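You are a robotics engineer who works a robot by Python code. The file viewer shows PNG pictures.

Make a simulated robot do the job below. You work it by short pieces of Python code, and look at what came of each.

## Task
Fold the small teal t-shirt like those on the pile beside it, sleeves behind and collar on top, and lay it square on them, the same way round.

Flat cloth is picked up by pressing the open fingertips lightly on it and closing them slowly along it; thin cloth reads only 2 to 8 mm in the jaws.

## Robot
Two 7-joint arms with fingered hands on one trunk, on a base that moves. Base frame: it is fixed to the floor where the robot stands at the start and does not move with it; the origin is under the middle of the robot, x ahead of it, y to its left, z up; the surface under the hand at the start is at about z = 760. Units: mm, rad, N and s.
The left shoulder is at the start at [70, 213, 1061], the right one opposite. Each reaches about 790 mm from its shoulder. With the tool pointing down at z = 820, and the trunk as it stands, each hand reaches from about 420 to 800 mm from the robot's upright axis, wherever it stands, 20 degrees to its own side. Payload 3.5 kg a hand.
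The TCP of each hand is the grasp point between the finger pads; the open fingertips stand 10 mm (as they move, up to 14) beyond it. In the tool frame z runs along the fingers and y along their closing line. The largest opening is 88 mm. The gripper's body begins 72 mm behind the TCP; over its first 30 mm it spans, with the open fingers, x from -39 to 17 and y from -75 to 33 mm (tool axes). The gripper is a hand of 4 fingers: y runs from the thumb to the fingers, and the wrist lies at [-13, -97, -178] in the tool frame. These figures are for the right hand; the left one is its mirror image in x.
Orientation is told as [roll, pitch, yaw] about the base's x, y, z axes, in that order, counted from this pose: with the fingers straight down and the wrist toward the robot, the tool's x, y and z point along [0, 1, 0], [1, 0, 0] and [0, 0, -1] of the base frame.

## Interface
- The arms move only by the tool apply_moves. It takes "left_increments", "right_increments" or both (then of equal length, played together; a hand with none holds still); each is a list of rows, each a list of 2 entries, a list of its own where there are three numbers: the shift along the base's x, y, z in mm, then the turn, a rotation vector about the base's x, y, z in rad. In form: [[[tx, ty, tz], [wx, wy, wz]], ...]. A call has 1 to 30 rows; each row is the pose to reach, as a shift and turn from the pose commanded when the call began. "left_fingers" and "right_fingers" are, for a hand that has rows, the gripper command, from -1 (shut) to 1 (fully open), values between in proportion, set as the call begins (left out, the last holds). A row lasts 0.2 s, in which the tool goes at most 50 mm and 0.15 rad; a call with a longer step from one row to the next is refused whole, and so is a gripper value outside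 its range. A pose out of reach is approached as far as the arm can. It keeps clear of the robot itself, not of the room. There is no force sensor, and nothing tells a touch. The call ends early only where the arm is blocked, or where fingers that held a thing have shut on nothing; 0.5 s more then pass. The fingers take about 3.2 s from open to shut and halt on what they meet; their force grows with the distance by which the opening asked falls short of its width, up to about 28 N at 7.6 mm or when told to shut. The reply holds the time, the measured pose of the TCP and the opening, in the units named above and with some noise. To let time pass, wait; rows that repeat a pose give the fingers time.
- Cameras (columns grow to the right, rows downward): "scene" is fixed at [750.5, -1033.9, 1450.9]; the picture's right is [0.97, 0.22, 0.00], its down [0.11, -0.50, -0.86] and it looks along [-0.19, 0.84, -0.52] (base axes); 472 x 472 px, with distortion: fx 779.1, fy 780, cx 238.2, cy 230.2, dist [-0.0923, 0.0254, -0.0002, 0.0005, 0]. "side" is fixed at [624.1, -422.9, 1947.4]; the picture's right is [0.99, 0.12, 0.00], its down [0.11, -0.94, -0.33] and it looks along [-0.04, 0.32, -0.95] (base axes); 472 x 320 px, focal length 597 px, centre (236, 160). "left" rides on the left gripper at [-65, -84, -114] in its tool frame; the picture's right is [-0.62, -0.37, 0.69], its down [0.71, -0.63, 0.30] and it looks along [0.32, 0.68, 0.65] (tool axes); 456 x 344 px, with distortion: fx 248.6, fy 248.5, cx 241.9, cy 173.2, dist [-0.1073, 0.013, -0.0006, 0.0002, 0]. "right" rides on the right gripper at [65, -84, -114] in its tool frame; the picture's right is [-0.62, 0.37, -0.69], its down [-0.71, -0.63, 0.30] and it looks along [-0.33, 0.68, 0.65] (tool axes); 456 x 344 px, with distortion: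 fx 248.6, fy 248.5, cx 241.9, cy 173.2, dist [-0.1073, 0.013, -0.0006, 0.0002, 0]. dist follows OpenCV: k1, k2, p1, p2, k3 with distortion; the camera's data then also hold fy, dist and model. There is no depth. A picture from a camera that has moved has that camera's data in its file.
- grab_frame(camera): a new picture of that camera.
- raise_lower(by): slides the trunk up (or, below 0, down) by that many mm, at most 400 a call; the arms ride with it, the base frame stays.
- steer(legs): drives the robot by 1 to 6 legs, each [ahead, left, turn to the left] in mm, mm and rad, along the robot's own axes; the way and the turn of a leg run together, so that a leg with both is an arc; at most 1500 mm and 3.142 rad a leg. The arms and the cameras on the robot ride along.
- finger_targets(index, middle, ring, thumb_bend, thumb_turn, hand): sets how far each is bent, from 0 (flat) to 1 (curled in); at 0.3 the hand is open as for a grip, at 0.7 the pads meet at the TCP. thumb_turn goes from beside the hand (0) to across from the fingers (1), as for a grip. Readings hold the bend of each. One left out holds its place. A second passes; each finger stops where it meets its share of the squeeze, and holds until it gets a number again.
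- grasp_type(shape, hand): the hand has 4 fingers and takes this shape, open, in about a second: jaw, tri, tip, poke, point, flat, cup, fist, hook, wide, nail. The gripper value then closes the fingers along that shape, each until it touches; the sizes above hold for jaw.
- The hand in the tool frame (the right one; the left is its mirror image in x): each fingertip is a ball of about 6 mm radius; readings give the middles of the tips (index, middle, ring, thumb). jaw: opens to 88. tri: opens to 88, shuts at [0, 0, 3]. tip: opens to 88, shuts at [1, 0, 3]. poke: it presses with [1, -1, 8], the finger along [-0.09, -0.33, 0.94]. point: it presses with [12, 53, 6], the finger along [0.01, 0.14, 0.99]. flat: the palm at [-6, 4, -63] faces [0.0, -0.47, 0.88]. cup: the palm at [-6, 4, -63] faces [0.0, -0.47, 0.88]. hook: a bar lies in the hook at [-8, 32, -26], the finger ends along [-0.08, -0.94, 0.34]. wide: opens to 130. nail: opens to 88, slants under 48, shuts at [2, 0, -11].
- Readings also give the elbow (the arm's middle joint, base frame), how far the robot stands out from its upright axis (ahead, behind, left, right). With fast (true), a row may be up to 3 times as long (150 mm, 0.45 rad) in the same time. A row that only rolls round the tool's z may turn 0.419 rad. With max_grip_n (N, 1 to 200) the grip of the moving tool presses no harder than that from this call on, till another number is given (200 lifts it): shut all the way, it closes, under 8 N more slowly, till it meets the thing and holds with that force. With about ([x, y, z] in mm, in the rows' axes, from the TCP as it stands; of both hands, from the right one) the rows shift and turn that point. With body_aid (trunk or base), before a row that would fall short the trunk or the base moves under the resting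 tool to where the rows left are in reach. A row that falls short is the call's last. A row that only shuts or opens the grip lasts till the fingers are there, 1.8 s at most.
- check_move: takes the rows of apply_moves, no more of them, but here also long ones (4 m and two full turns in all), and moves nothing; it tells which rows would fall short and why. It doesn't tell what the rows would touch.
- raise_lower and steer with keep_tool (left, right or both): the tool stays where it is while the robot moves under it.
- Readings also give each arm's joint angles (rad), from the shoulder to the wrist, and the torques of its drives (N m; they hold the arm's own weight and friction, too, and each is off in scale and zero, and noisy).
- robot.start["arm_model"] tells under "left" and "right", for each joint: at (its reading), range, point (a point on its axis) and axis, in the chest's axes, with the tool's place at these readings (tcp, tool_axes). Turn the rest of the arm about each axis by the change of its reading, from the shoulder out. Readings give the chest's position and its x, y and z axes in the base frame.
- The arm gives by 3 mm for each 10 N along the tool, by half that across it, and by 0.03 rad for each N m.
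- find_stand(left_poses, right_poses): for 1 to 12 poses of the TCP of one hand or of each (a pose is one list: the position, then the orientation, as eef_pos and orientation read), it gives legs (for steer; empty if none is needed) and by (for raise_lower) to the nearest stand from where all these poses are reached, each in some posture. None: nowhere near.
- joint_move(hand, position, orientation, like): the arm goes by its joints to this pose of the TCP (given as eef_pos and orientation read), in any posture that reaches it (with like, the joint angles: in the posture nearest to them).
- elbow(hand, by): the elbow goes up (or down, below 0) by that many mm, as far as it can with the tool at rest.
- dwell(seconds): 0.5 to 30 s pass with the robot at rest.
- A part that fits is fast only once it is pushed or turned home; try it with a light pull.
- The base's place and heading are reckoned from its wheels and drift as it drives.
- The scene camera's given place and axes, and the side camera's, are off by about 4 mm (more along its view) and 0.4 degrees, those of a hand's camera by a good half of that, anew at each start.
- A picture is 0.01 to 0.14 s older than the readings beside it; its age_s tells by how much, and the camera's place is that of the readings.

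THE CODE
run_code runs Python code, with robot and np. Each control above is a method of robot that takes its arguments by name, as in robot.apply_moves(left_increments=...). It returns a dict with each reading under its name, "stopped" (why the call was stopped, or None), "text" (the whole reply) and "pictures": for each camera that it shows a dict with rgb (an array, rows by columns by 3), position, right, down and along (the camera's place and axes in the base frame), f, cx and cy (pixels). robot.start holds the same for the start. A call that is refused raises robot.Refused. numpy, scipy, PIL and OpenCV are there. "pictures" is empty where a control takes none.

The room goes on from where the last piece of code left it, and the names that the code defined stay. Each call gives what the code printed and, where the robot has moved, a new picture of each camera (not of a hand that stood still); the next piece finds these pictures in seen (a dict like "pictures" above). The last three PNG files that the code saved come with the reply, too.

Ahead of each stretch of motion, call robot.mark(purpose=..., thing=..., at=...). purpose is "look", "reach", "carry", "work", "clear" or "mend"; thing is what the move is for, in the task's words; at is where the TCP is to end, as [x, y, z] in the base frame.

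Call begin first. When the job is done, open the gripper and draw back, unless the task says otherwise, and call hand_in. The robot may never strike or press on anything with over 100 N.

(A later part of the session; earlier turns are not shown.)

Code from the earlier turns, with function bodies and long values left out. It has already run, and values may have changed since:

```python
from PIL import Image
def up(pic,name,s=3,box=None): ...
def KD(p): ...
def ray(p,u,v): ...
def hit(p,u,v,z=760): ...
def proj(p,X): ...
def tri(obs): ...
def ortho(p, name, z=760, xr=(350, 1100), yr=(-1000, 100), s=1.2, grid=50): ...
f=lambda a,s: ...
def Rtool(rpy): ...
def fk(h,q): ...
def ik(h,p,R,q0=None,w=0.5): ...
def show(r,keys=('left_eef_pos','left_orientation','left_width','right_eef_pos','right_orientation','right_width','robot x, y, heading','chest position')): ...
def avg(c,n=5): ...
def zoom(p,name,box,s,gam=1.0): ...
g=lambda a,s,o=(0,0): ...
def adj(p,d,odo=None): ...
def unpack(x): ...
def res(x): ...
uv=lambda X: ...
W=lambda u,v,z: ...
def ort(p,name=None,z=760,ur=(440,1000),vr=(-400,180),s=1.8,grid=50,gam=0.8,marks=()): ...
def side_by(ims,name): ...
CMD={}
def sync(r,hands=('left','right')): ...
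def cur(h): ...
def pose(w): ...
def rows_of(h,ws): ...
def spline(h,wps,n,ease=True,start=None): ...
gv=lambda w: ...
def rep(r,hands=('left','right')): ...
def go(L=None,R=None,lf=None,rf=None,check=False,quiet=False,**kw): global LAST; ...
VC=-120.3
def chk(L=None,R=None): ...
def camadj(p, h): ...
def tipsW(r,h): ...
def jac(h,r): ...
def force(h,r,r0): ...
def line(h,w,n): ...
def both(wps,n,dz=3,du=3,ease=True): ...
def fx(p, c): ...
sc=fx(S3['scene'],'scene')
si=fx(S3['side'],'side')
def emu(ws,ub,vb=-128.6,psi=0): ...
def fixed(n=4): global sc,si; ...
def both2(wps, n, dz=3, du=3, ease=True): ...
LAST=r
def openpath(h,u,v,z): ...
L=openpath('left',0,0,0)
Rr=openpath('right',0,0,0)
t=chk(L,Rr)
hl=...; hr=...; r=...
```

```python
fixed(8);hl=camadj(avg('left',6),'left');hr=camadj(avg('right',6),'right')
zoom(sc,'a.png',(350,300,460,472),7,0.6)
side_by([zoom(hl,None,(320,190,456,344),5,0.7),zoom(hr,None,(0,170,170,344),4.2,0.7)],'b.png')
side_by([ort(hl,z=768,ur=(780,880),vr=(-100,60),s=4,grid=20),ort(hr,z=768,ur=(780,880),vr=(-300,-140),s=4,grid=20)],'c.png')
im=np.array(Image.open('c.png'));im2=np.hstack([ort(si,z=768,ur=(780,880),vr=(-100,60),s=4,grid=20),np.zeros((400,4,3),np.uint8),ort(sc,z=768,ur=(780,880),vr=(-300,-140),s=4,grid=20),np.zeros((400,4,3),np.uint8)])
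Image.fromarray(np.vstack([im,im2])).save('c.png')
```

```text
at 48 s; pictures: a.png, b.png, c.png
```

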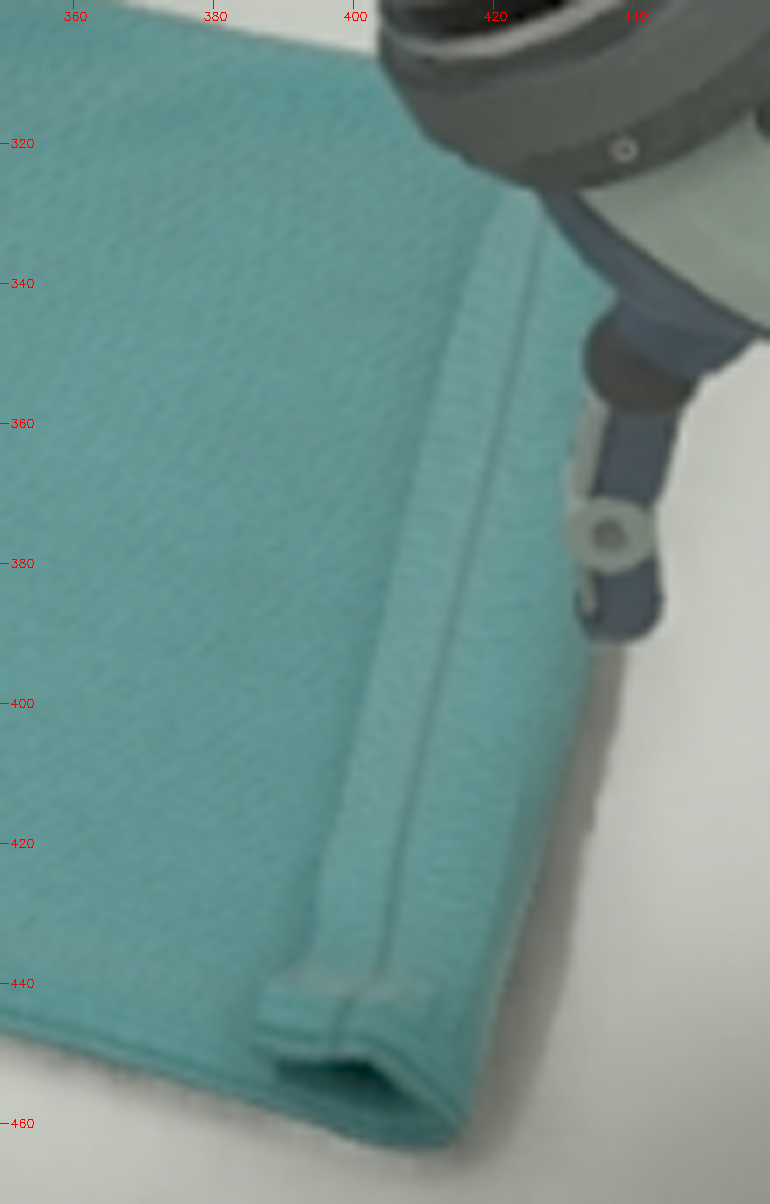

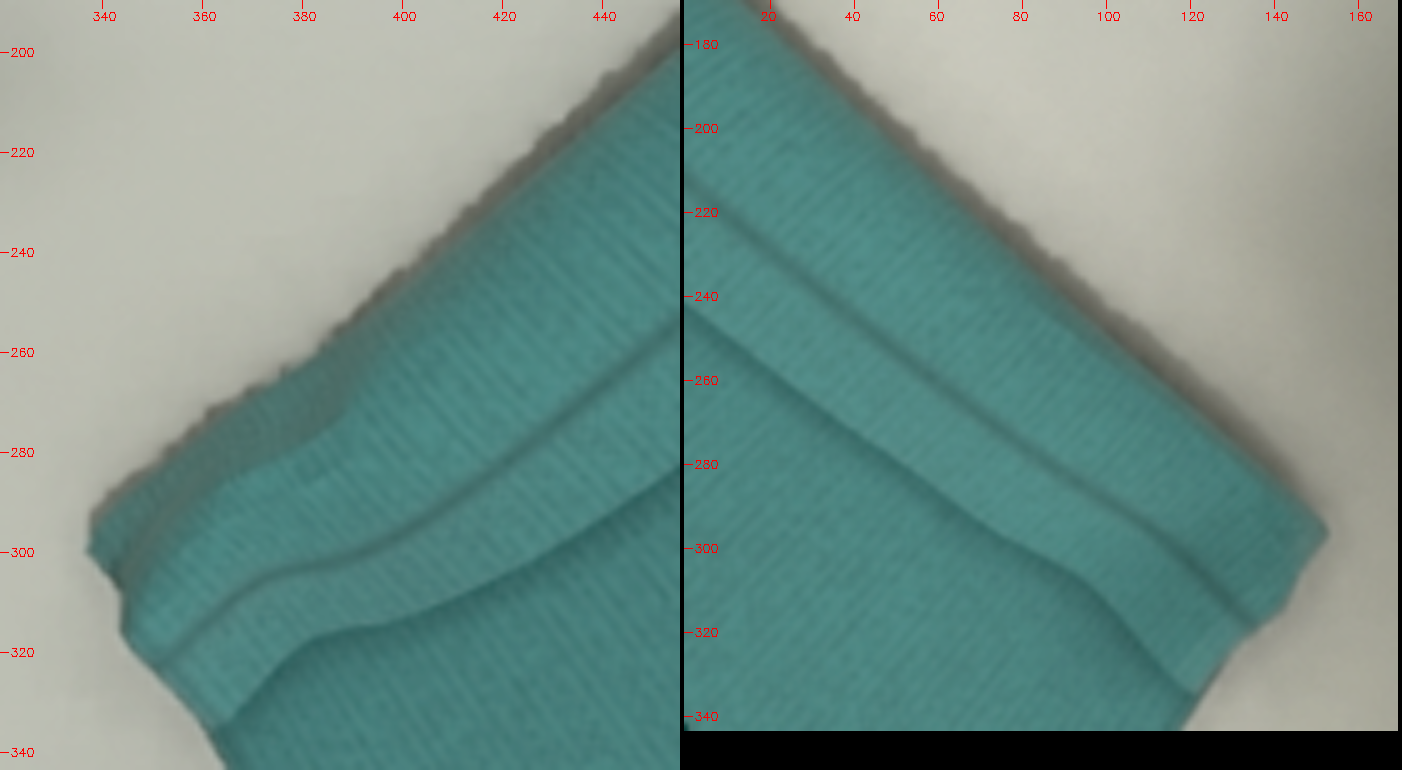

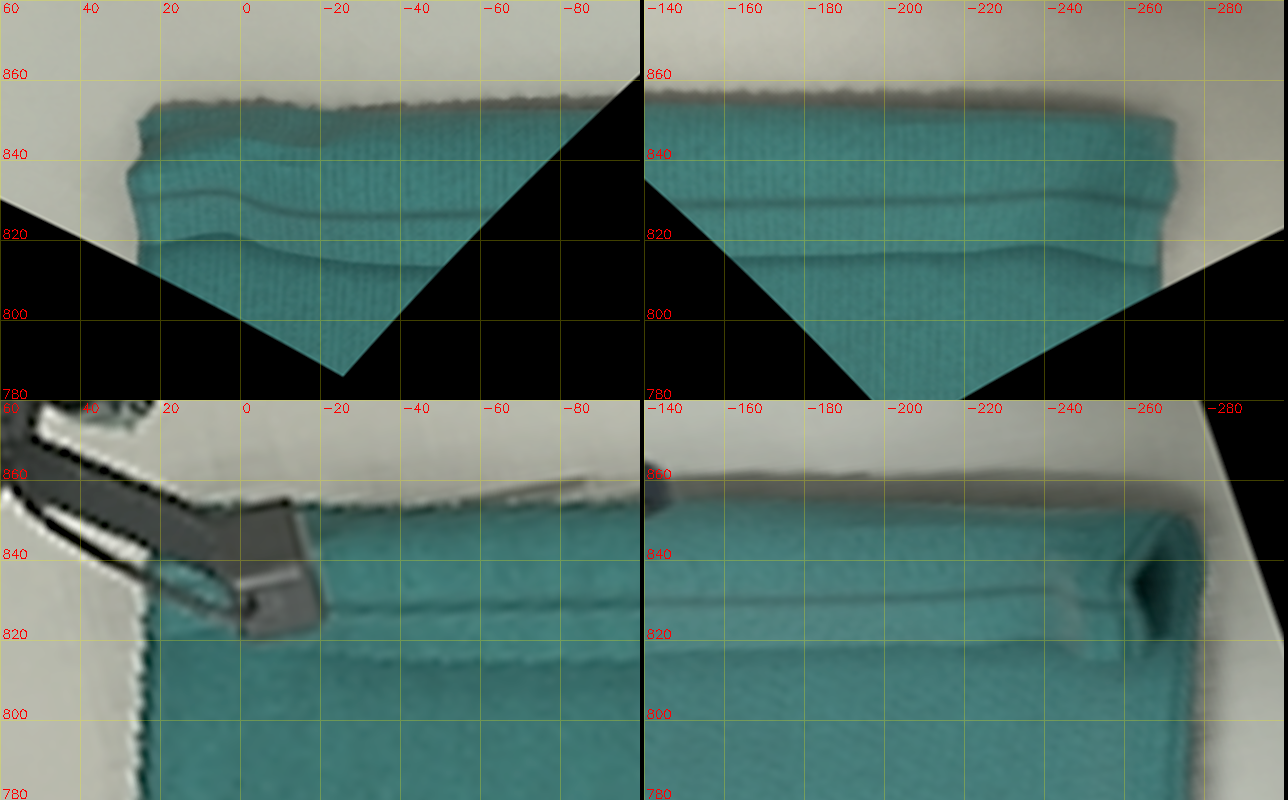

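```python
robot.mark(purpose='mend',thing='hem of the teal t-shirt (folded over)',at=W(843,2,768).round().tolist())
L=spline('left',[[850,2,810,0,0.07,0],[843,2,774,0,0.08,0]],7);Rr=spline('right',[[849,-241,813,0,0.07,0],[842,-240,777,0,0.08,0]],7)
r0_=go(L,Rr,gv(64),gv(64))
r=go(line('left',[843,2,767,0,0.08,0],2),line('right',[842,-240,770,0,0.08,0],2))
for h in('left','right'):print(h,force(h,r,r0_).round(1),tipsW(r,h).round(1).tolist())
hl=camadj(avg('left',3),'left');hr=camadj(avg('right',3),'right');fixed(3)
side_by([zoom(hl,None,(180,120,400,340),3,0.7),zoom(hr,None,(80,120,300,340),3,0.7)],'a.png');zoom(sc,'b.png',(350,340,472,472),6,0.6)
```

```text
t 49.9 stopped: None chest z 1061.7
  left meas [841.2   1.7 775.1] [ 0.     0.071 -0.002] err [-1.8 -0.3  1.1] w 61.9 tq [16.08, 0.66, 4.0, -2.62, -0.39, 0.47, 0.02] 
     tips [[-4.6, 37.7, 3.4], [8.3, 37.7, 2.3], [24.0, 37.5, -0.3], [0.4, -37.5, 1.6]] bend [0.41, 0.41, 0.41, 0.43, 0.99]
  right meas [ 839.2 -239.8  778.1] [0.004 0.076 0.001] err [-2.8  0.2  1.1] w 63.3 tq [15.16, 0.57, 3.9, -2.69, -0.13, 0.33, -0.02] 
     tips [[5.0, 38.2, 2.8], [-9.8, 38.5, 3.0], [-22.9, 38.2, 0.1], [-0.2, -38.6, 2.3]] bend [0.41, 0.41, 0.41, 0.42, 0.99]
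t 50.7 stopped: None chest z 1061.7
  left meas [840.3   2.2 768.6] [ 0.     0.071 -0.002] err [-2.7  0.2  1.6] w 61.9 tq [15.23, 0.52, 3.59, -3.21, -0.44, 0.4, -0.02] 
     tips [[-4.6, 37.7, 3.4], [8.3, 37.7, 2.3], [24.0, 37.5, -0.3], [0.4, -37.5, 1.6]] bend [0.41, 0.41, 0.41, 0.43, 0.99]
  right meas [ 840.1 -240.2  772.9] [0.003 0.07  0.001] err [-1.9 -0.2  2.9] w 63.0 tq [12.76, -0.61, 3.2, -2.45, -0.07, 0.02, 0.03] 
     tips [[5.0, 38.2, 2.8], [-9.8, 38.5, 3.0], [-22.9, 38.2, 0.1], [-0.2, -38.6, 2.3]] bend [0.41, 0.42, 0.41, 0.42, 0.99]
left [-1.6  0.2  2.6] [[877.7, -2.5, 762.5], [877.8, 10.4, 763.6], [877.8, 26.1, 766.2], [802.8, 2.7, 769.7]]
right [-1.1 -0.7  5.2] [[878.0, -235.2, 767.5], [878.3, -250.0, 767.2], [878.2, -263.1, 770.1], [801.5, -240.4, 773.3]]
at 51 s; pictures: scene, right, left, side, a.png, b.png
```

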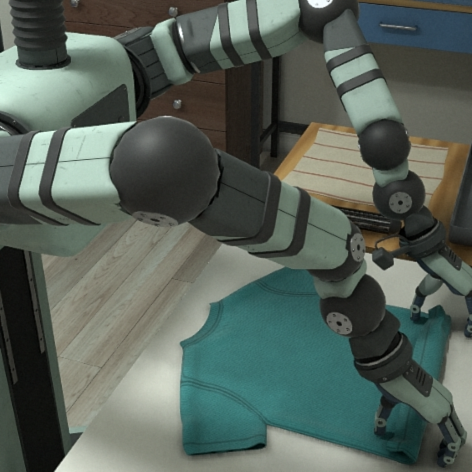

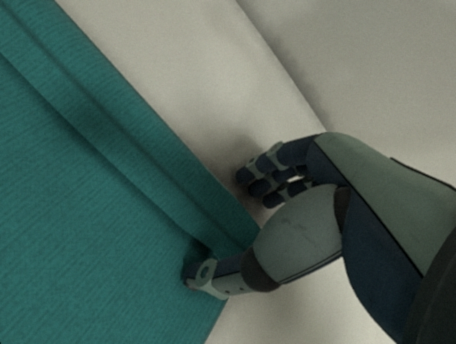

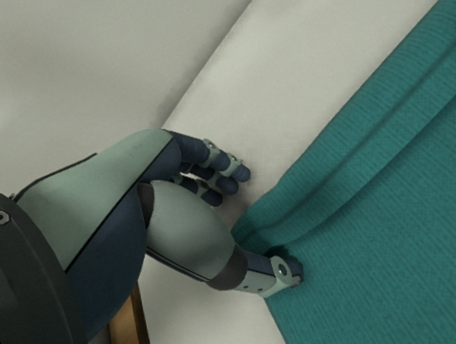

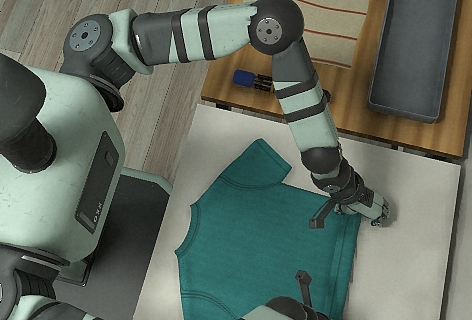

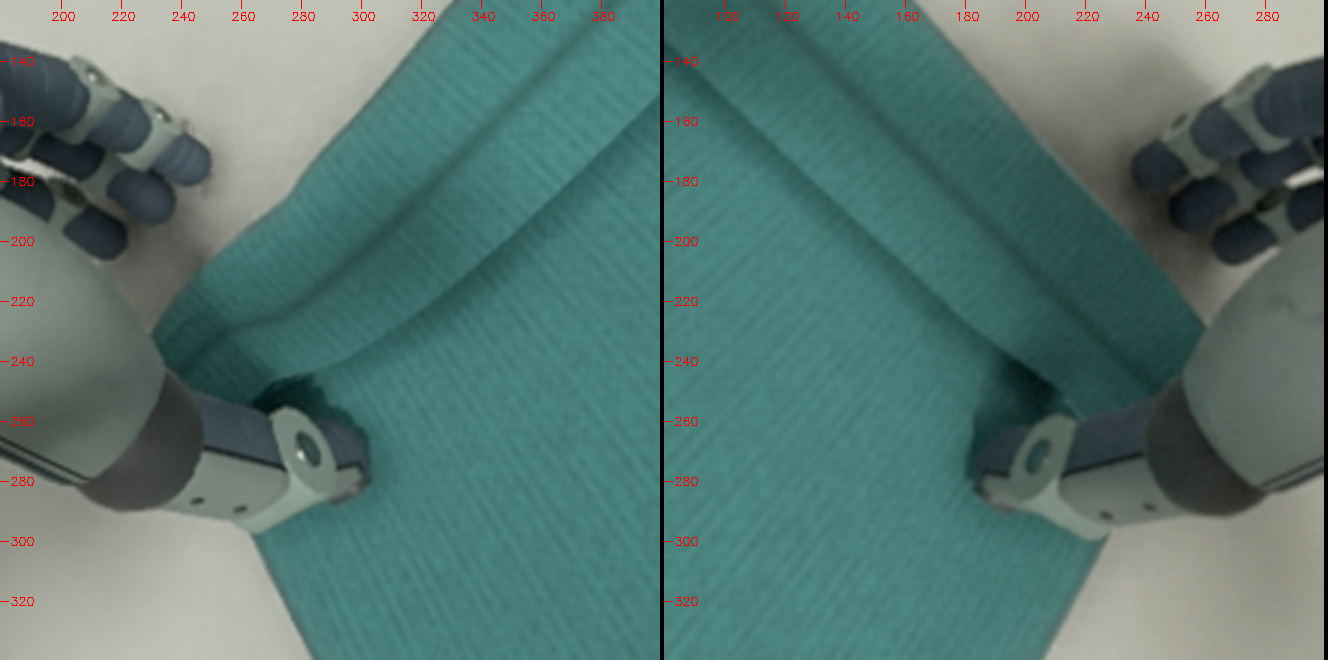

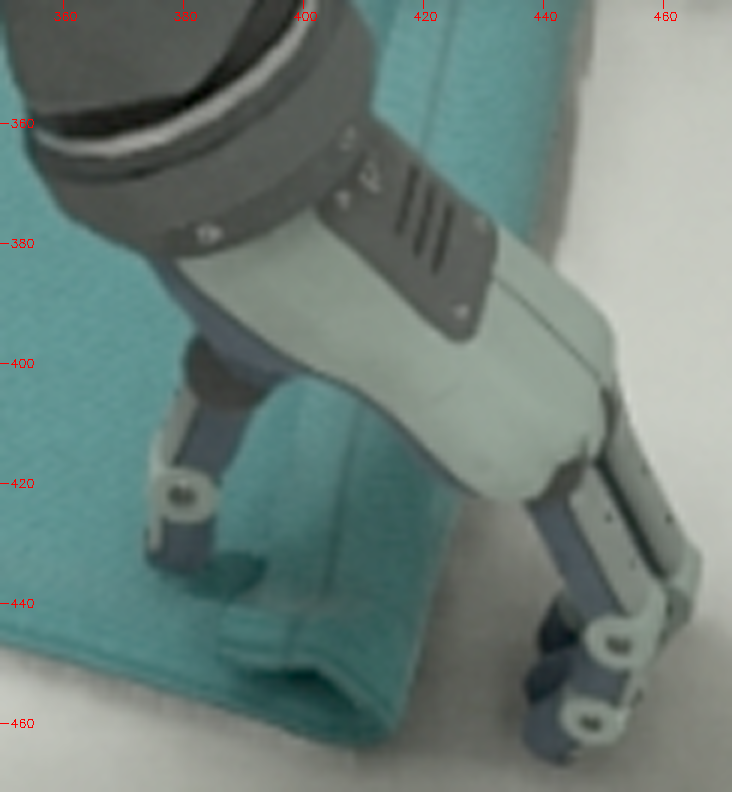

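```python
L=[[843+d,2,767.6,0,0.075,0] for d in (3,9,17,26,35,44,52,58)];Rr=[[842+d,-240,772.0,0,0.075,0] for d in (3,9,17,26,35,44,52,58)]
r=go(L,Rr)
hl=camadj(avg('left',3),'left');hr=camadj(avg('right',3),'right');fixed(3)
side_by([zoom(hl,None,(180,120,400,340),3,0.7),zoom(hr,None,(80,120,300,340),3,0.7)],'a.png');zoom(sc,'b.png',(350,290,472,472),5,0.6)
ort(si,'c.png',z=762,ur=(470,970),vr=(-300,160),s=1.45);
```

```text
t 52.8 stopped: None chest z 1061.6
  left meas [898.6   2.6 768.9] [ 0.001  0.071 -0.002] err [-2.4  0.6  1.3] w 62.2 tq [17.57, 1.18, 3.19, -3.43, -0.48, 0.58, 0.02] 
     tips [[-4.6, 37.7, 3.4], [8.3, 37.7, 2.3], [24.0, 37.5, -0.3], [-0.7, -38.8, 1.9]] bend [0.41, 0.41, 0.41, 0.42, 0.99]
  right meas [ 897.6 -239.7  773.8] [0.002 0.073 0.001] err [-2.4  0.3  1.8] w 63.8 tq [14.88, 0.55, 2.98, -2.88, -0.28, 0.28, 0.01] 
     tips [[5.0, 38.2, 2.8], [-9.8, 38.5, 3.0], [-22.9, 38.2, 0.1], [-0.2, -38.6, 2.3]] bend [0.41, 0.41, 0.41, 0.41, 0.99]
at 53 s; pictures: scene, right, left, side, a.png, b.png, c.png
```

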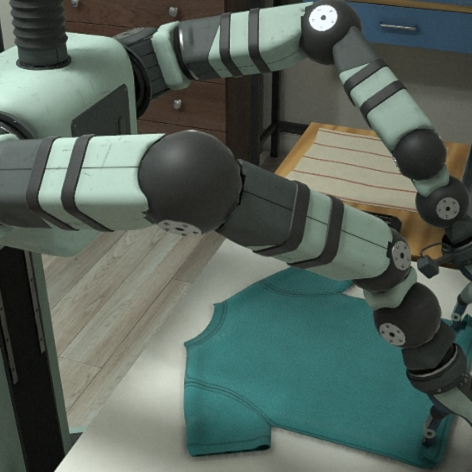

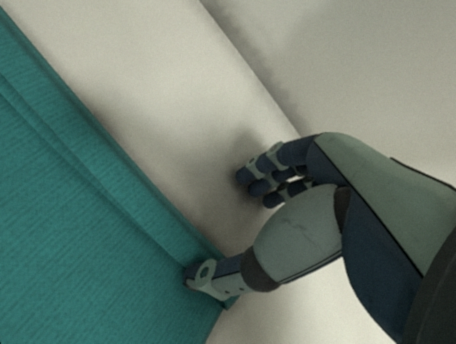

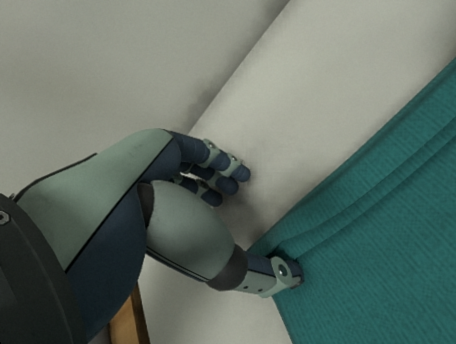

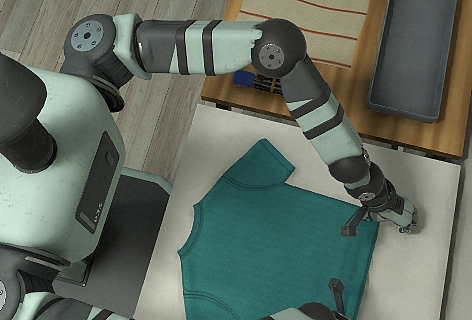

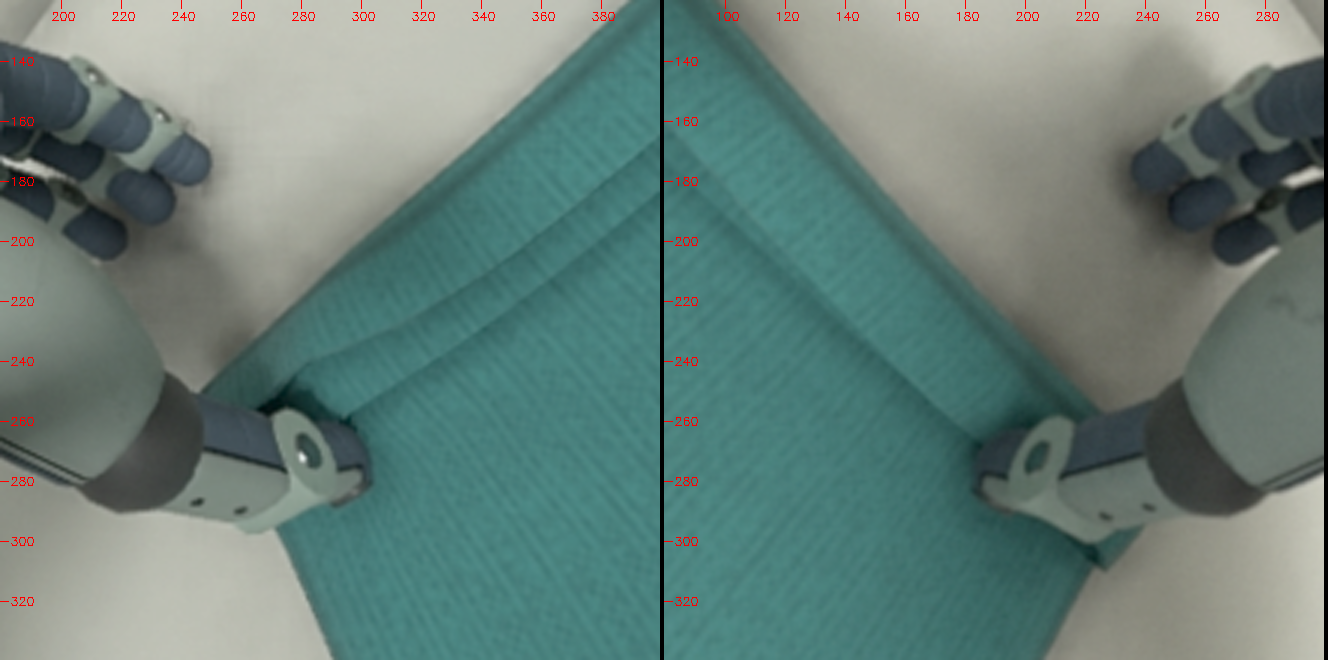

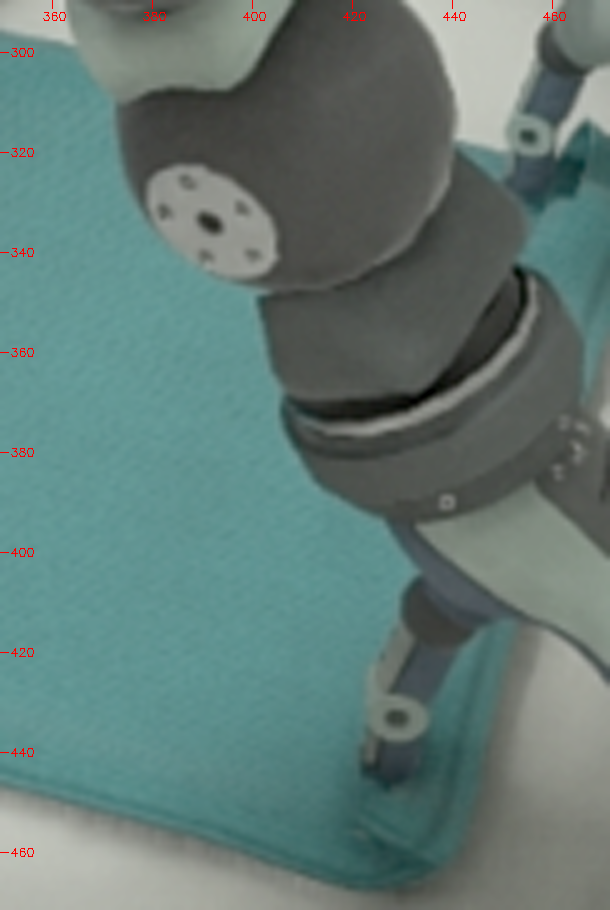

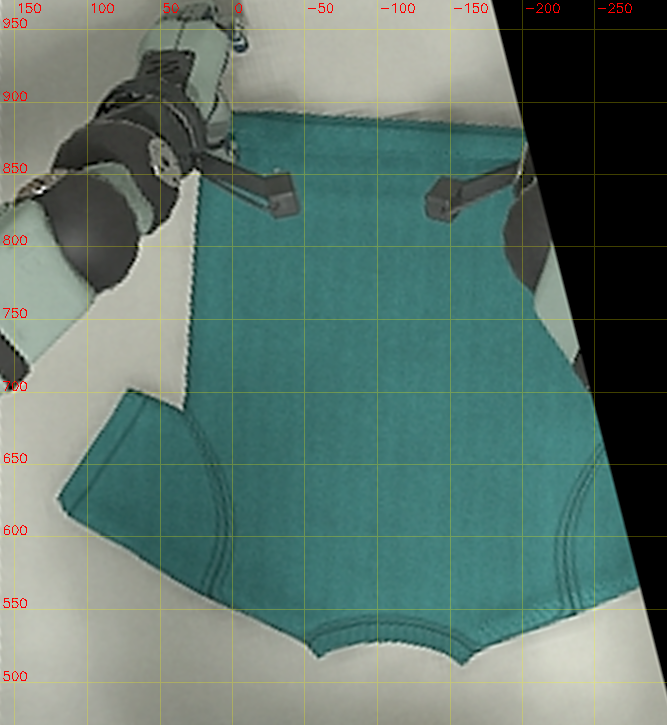

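```python
ds=(4,11,20,29,38,47,55,60)
L=[[901+d,2-d*0.05,767.0,0,0.07,0] for d in ds]+[[963,-1,778,0,0.05,0],[960,2,800,0,0.0,0],[945,10,825,0,-0.05,0]]
Rr=[[900+d*0.95,-240-d*0.05,771.2,0,0.07,0] for d in ds]+[[959,-243,782,0,0.05,0],[956,-242,804,0,0,0],[942,-238,829,0,-0.05,0]]
t=chk(L,Rr);print(t)
if 'every row' in t:
    r=go(L,Rr)
    hl=camadj(avg('left',3),'left');hr=camadj(avg('right',3),'right');fixed(3)
    side_by([zoom(hl,None,(236,124,456,344),3,0.7),zoom(hr,None,(0,124,220,344),3,0.7)],'a.png');zoom(sc,'b.png',(350,290,472,472),5,0.6)
    side_by([ort(si,z=762,ur=(470,970),vr=(-300,160),s=1.45),ort(sc,z=762,ur=(470,970),vr=(-400,60),s=1.45)],'c.png')
```

```text
every row is in reach
t 56.2 stopped: None chest z 1061.1
  left meas [942.9  10.7 826.6] [-0.002 -0.054  0.003] err [-2.1  0.7  1.6] w 62.2 tq [16.91, 0.99, 3.1, -3.64, -0.65, 0.61, -0.04] 
     tips [[-4.6, 37.7, 3.4], [9.8, 38.0, 3.0], [24.0, 37.5, -0.3], [-0.7, -38.8, 1.9]] bend [0.41, 0.41, 0.41, 0.42, 0.99]
  right meas [ 939.4 -238.4  830.6] [-0.002 -0.05   0.001] err [-2.6 -0.4  1.6] w 63.0 tq [16.77, 0.7, 3.3, -3.75, -0.35, 0.36, -0.01] 
     tips [[5.0, 38.2, 2.8], [-9.8, 38.5, 3.0], [-22.9, 38.2, 0.1], [0.2, -37.8, 1.7]] bend [0.41, 0.41, 0.41, 0.42, 0.99]
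at 56 s; pictures: scene, right, left, side, a.png, b.png, c.png
```

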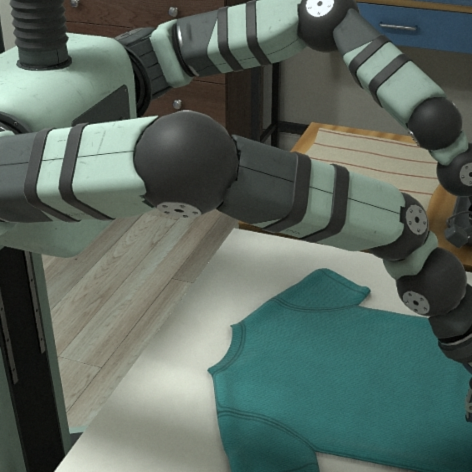

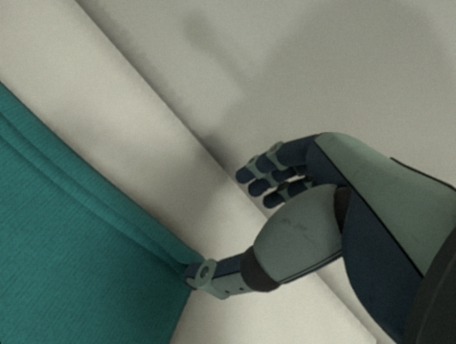

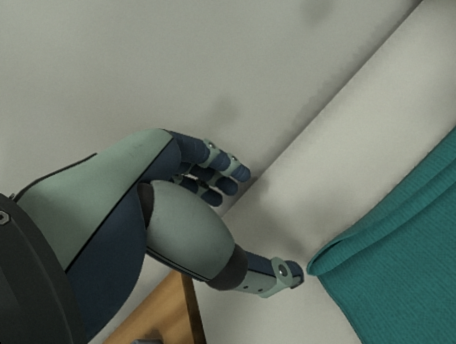

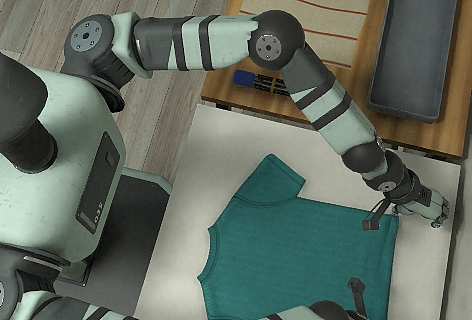

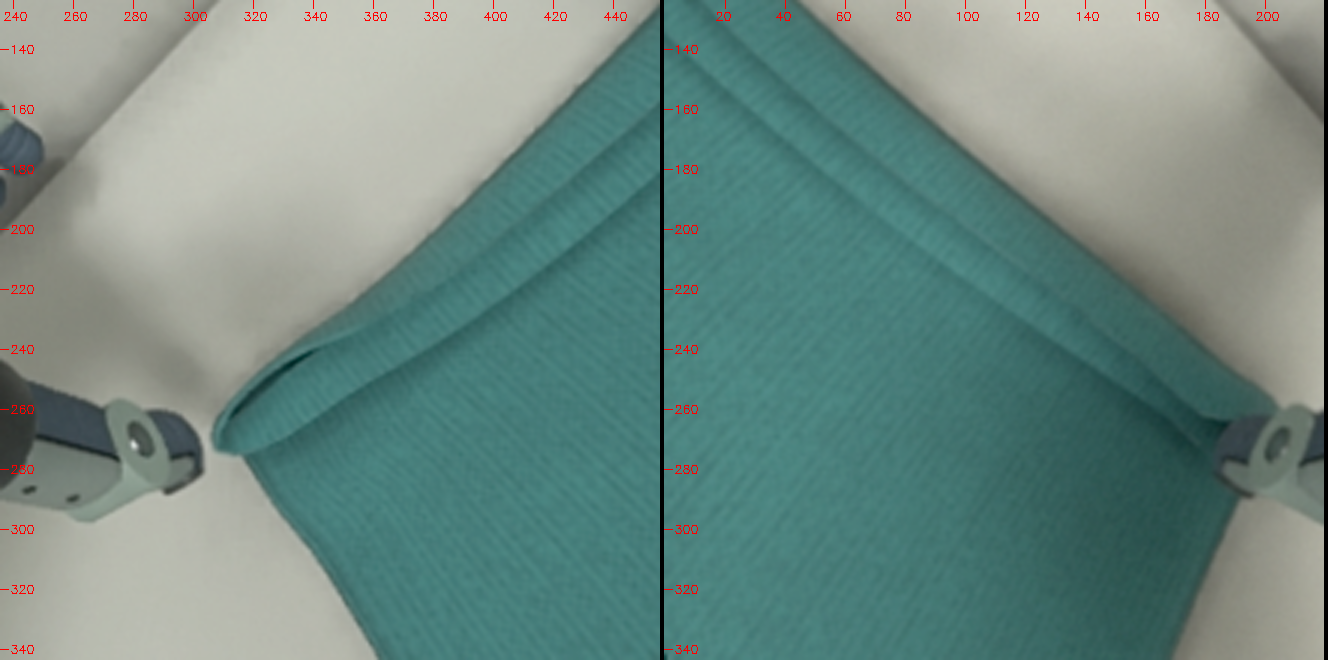

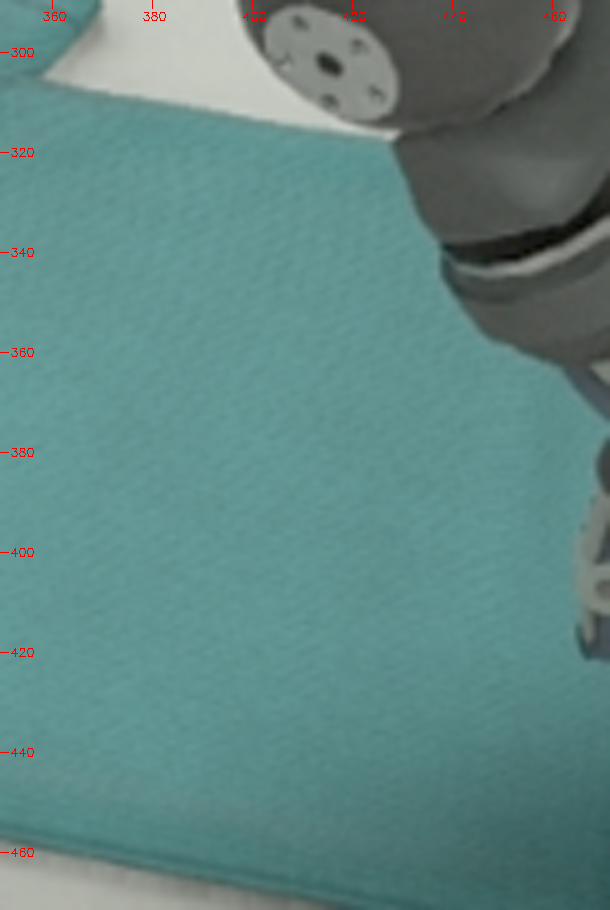

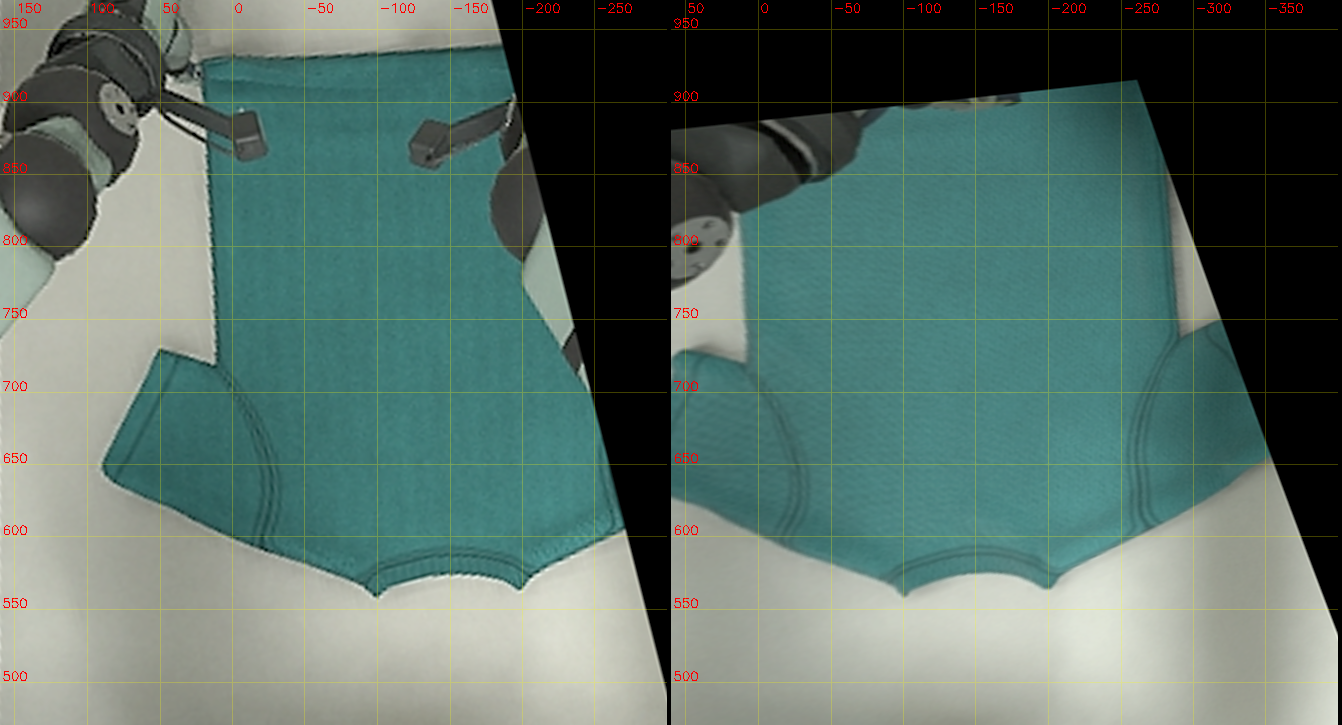

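```python
a=np.hstack([ort(hl,z=766,ur=(870,980),vr=(-120,40),s=4,grid=20),ort(hr,z=766,ur=(870,980),vr=(-300,-140),s=4,grid=20)])
b=ort(si,z=766,ur=(870,980),vr=(-280,40),s=4,grid=20)
Image.fromarray(np.vstack([a,b])).save('a.png')
```

```text
at 56 s; pictures: a.png
```

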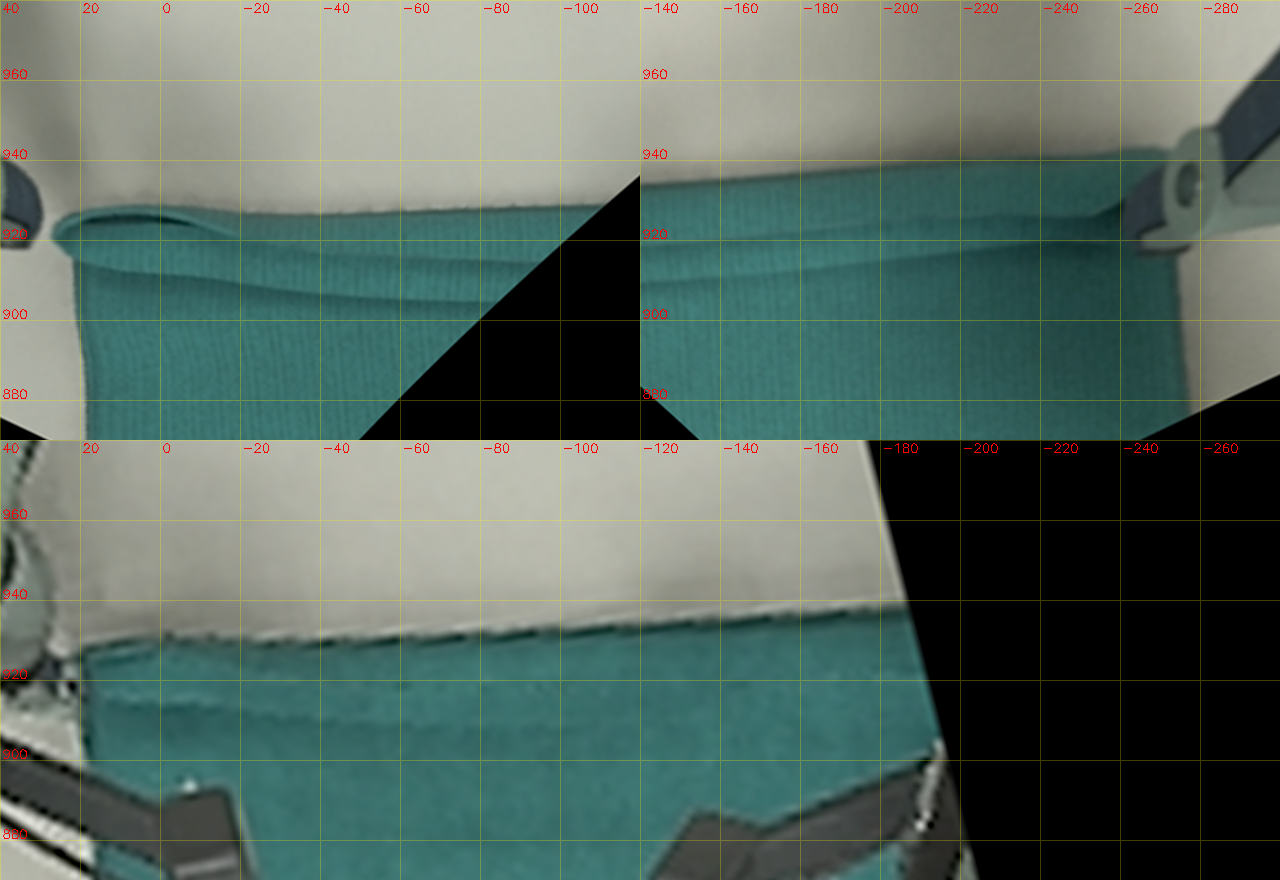

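```python
yl,yr=-0.05,0.15
L=spline('left',[[895,-30,800,0,-0.03,yl],[884,-38,779,0,-0.03,yl]],9);Rr=spline('right',[[903,-226,805,0,-0.03,yr],[895,-224,784,0,-0.03,yr]],9)
ext=lambda ws,w:list(ws)+[w]
t=chk(ext(L,[884,-38,767,0,-0.03,yl]),ext(Rr,[895,-224,772,0,-0.03,yr]));print(t)
if 'every row' in t:
    robot.mark(purpose='mend',thing='hem of the teal t-shirt (curl)',at=W(884,-38,768).round().tolist())
    r0_=go(L,Rr,gv(16),gv(16))
    r=go(line('left',[884,-38,767,0,-0.03,yl],3),line('right',[895,-224,772,0,-0.03,yr],3))
    for h in('left','right'):print(h,force(h,r,r0_).round(1),tipsW(r,h).round(1).tolist())
    hl=camadj(avg('left',2),'left');hr=camadj(avg('right',2),'right')
    side_by([zoom(hl,None,(180,120,400,340),3,0.7),zoom(hr,None,(80,120,300,340),3,0.7)],'a.png')
```

```text
every row is in reach
t 59.2 stopped: None chest z 1061.1
  left meas [882.  -37.2 779.8] [ 0.    -0.035 -0.05 ] err [-2.   0.8  0.8] w 17.4 tq [16.35, 0.42, 3.41, -3.39, -0.51, 0.58, 0.0] 
     tips [[-5.4, 14.3, 3.1], [9.8, 15.0, 2.4], [24.1, 14.8, 0.0], [-0.4, -13.6, 2.6]] bend [0.63, 0.63, 0.63, 0.62, 1.0]
  right meas [ 892.5 -223.9  785.4] [ 0.002 -0.033  0.149] err [-2.5  0.1  1.4] w 15.4 tq [15.24, -0.17, 3.66, -3.59, -0.46, 0.45, 0.02] 
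     tips [[4.7, 13.1, 4.0], [-9.4, 13.5, 2.5], [-23.1, 13.6, -0.1], [0.4, -15.5, 3.6]] bend [0.63, 0.63, 0.63, 0.63, 1.0]
t 60.3 stopped: None chest z 1061.1
  left meas [881.8 -37.7 768.4] [ 0.    -0.035 -0.05 ] err [-2.2  0.3  1.4] w 17.4 tq [16.89, 1.24, 3.29, -2.98, -0.58, 0.55, -0.01] 
     tips [[-5.4, 14.3, 3.1], [9.8, 15.0, 2.4], [24.1, 14.8, 0.0], [-0.4, -13.6, 2.6]] bend [0.63, 0.63, 0.63, 0.62, 1.0]
  right meas [ 892.8 -223.4  773.3] [ 0.002 -0.035  0.149] err [-2.2  0.6  1.3] w 15.4 tq [15.45, -0.09, 3.56, -3.2, -0.31, 0.35, 0.0] 
     tips [[4.7, 13.1, 4.0], [-9.4, 13.5, 2.5], [-23.1, 13.6, -0.1], [0.0, -13.7, 2.5]] bend [0.63, 0.63, 0.63, 0.63, 1.0]
left [ 0.9 -0.2 -1.1] [[895.9, -43.8, 765.8], [897.4, -28.6, 766.5], [897.8, -14.3, 768.9], [868.3, -37.4, 765.3]]
right [ 1.5  0.6 -1.1] [[905.2, -216.8, 769.8], [907.6, -230.7, 771.3], [909.6, -244.3, 773.8], [879.3, -225.5, 770.3]]
at 60 s; pictures: scene, right, left, side, a.png
```

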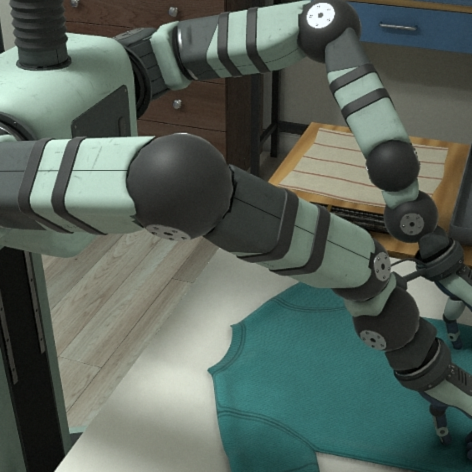

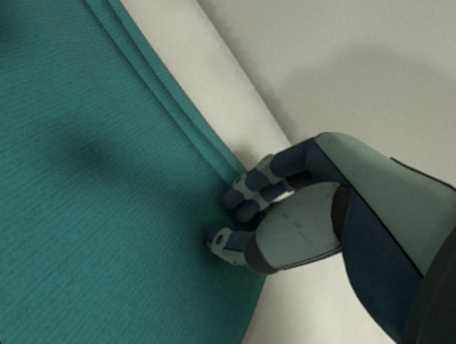

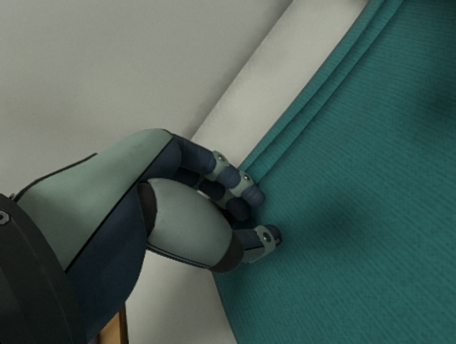

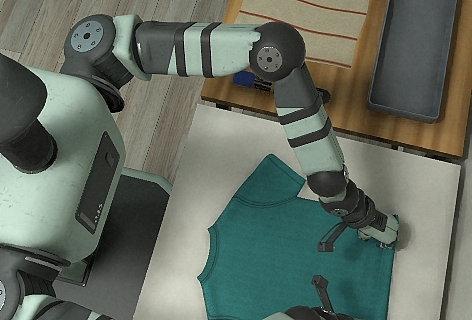

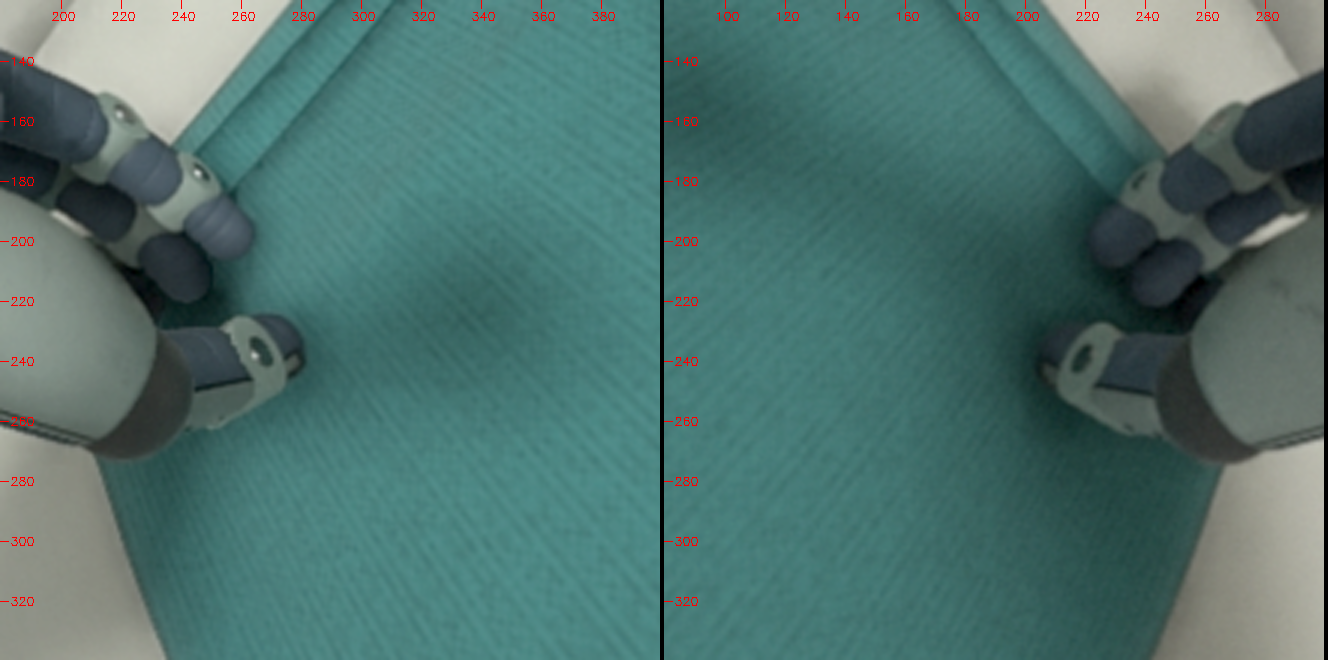

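```python
r=go(line('left',[884,-38,763.6,0,-0.03,yl],1),line('right',[895,-224,768.6,0,-0.03,yr],1))
for h in('left','right'):print(h,force(h,r,r0_).round(1))
def along(h,d,n,dz=0,extra=0):
    a=cur(h);e=np.array([np.cos(a[5]),np.sin(a[5]),0,0,0,0]);return [a+e*d*min(1,(i+1)/n)+np.array([0,0,dz*min(1,(i+1)/n),0,0,0]) for i in range(n+extra)]
r=go(along('left',36,13),along('right',36,13),1,1)
for h in('left','right'):print(h,force(h,r,r0_).round(1),tipsW(r,h).round(1).tolist())
hl=camadj(avg('left',3),'left');hr=camadj(avg('right',3),'right');fixed(3)
side_by([zoom(hl,None,(180,60,456,340),2.4,0.7),zoom(hr,None,(24,60,300,340),2.4,0.7)],'a.png')
ort(si,'b.png',z=762,ur=(500,1000),vr=(-300,160),s=1.6);
```

```text
t 61.0 stopped: None chest z 1061.4
  left meas [881.5 -37.5 767.9] [ 0.    -0.037 -0.05 ] err [-2.5  0.5  4.3] w 16.5 tq [13.73, 0.79, 2.23, -2.92, -0.13, 0.11, -0.11] 
     tips [[-5.4, 14.3, 3.1], [9.8, 15.0, 2.4], [24.1, 14.8, 0.0], [-0.4, -13.6, 2.6]] bend [0.63, 0.63, 0.63, 0.63, 1.0]
  right meas [ 892.4 -223.8  772.2] [ 0.002 -0.036  0.149] err [-2.6  0.2  3.6] w 15.7 tq [12.98, -0.18, 2.36, -2.69, -0.02, 0.04, -0.1] 
     tips [[4.7, 13.1, 4.0], [-9.4, 13.5, 2.5], [-23.1, 13.6, -0.1], [-0.6, -14.2, 2.1]] bend [0.63, 0.63, 0.63, 0.63, 1.0]
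left [-0.4 -0.6  4.8]
right [0.4 0.6 4.1]
t 64.1 stopped: None chest z 1061.2
  left meas [917.  -39.5 766.4] [ 0.002 -0.031 -0.051] err [-3.   0.3  2.8] w 82.3 tq [15.47, 1.53, 2.63, -3.43, -0.55, 0.35, -0.08] 
     tips [[-5.2, 49.5, 1.6], [10.1, 51.3, 3.5], [23.1, 50.5, -0.4], [0.0, -50.6, 1.4]] bend [0.3, 0.3, 0.3, 0.35, 0.97]
  right meas [ 927.6 -217.8  771.4] [ 0.002 -0.031  0.149] err [-3.   0.8  2.8] w 85.4 tq [15.25, 0.03, 2.73, -3.31, -0.38, 0.37, -0.04] 
     tips [[4.7, 49.7, 1.9], [-8.8, 49.6, 2.9], [-24.3, 50.4, -0.2], [-0.6, -50.2, 1.0]] bend [0.3, 0.3, 0.3, 0.31, 0.98]
left [-0.9 -0.1  2.2] [[966.2, -47.2, 766.3], [968.8, -32.0, 764.5], [968.5, -19.0, 768.4], [866.5, -36.9, 763.4]]
right [0.2 0.5 0.6] [[976.1, -205.8, 771.1], [978.1, -219.1, 770.0], [981.1, -234.4, 773.1], [878.1, -225.8, 768.8]]
at 64 s; pictures: scene, right, left, side, a.png, b.png
```

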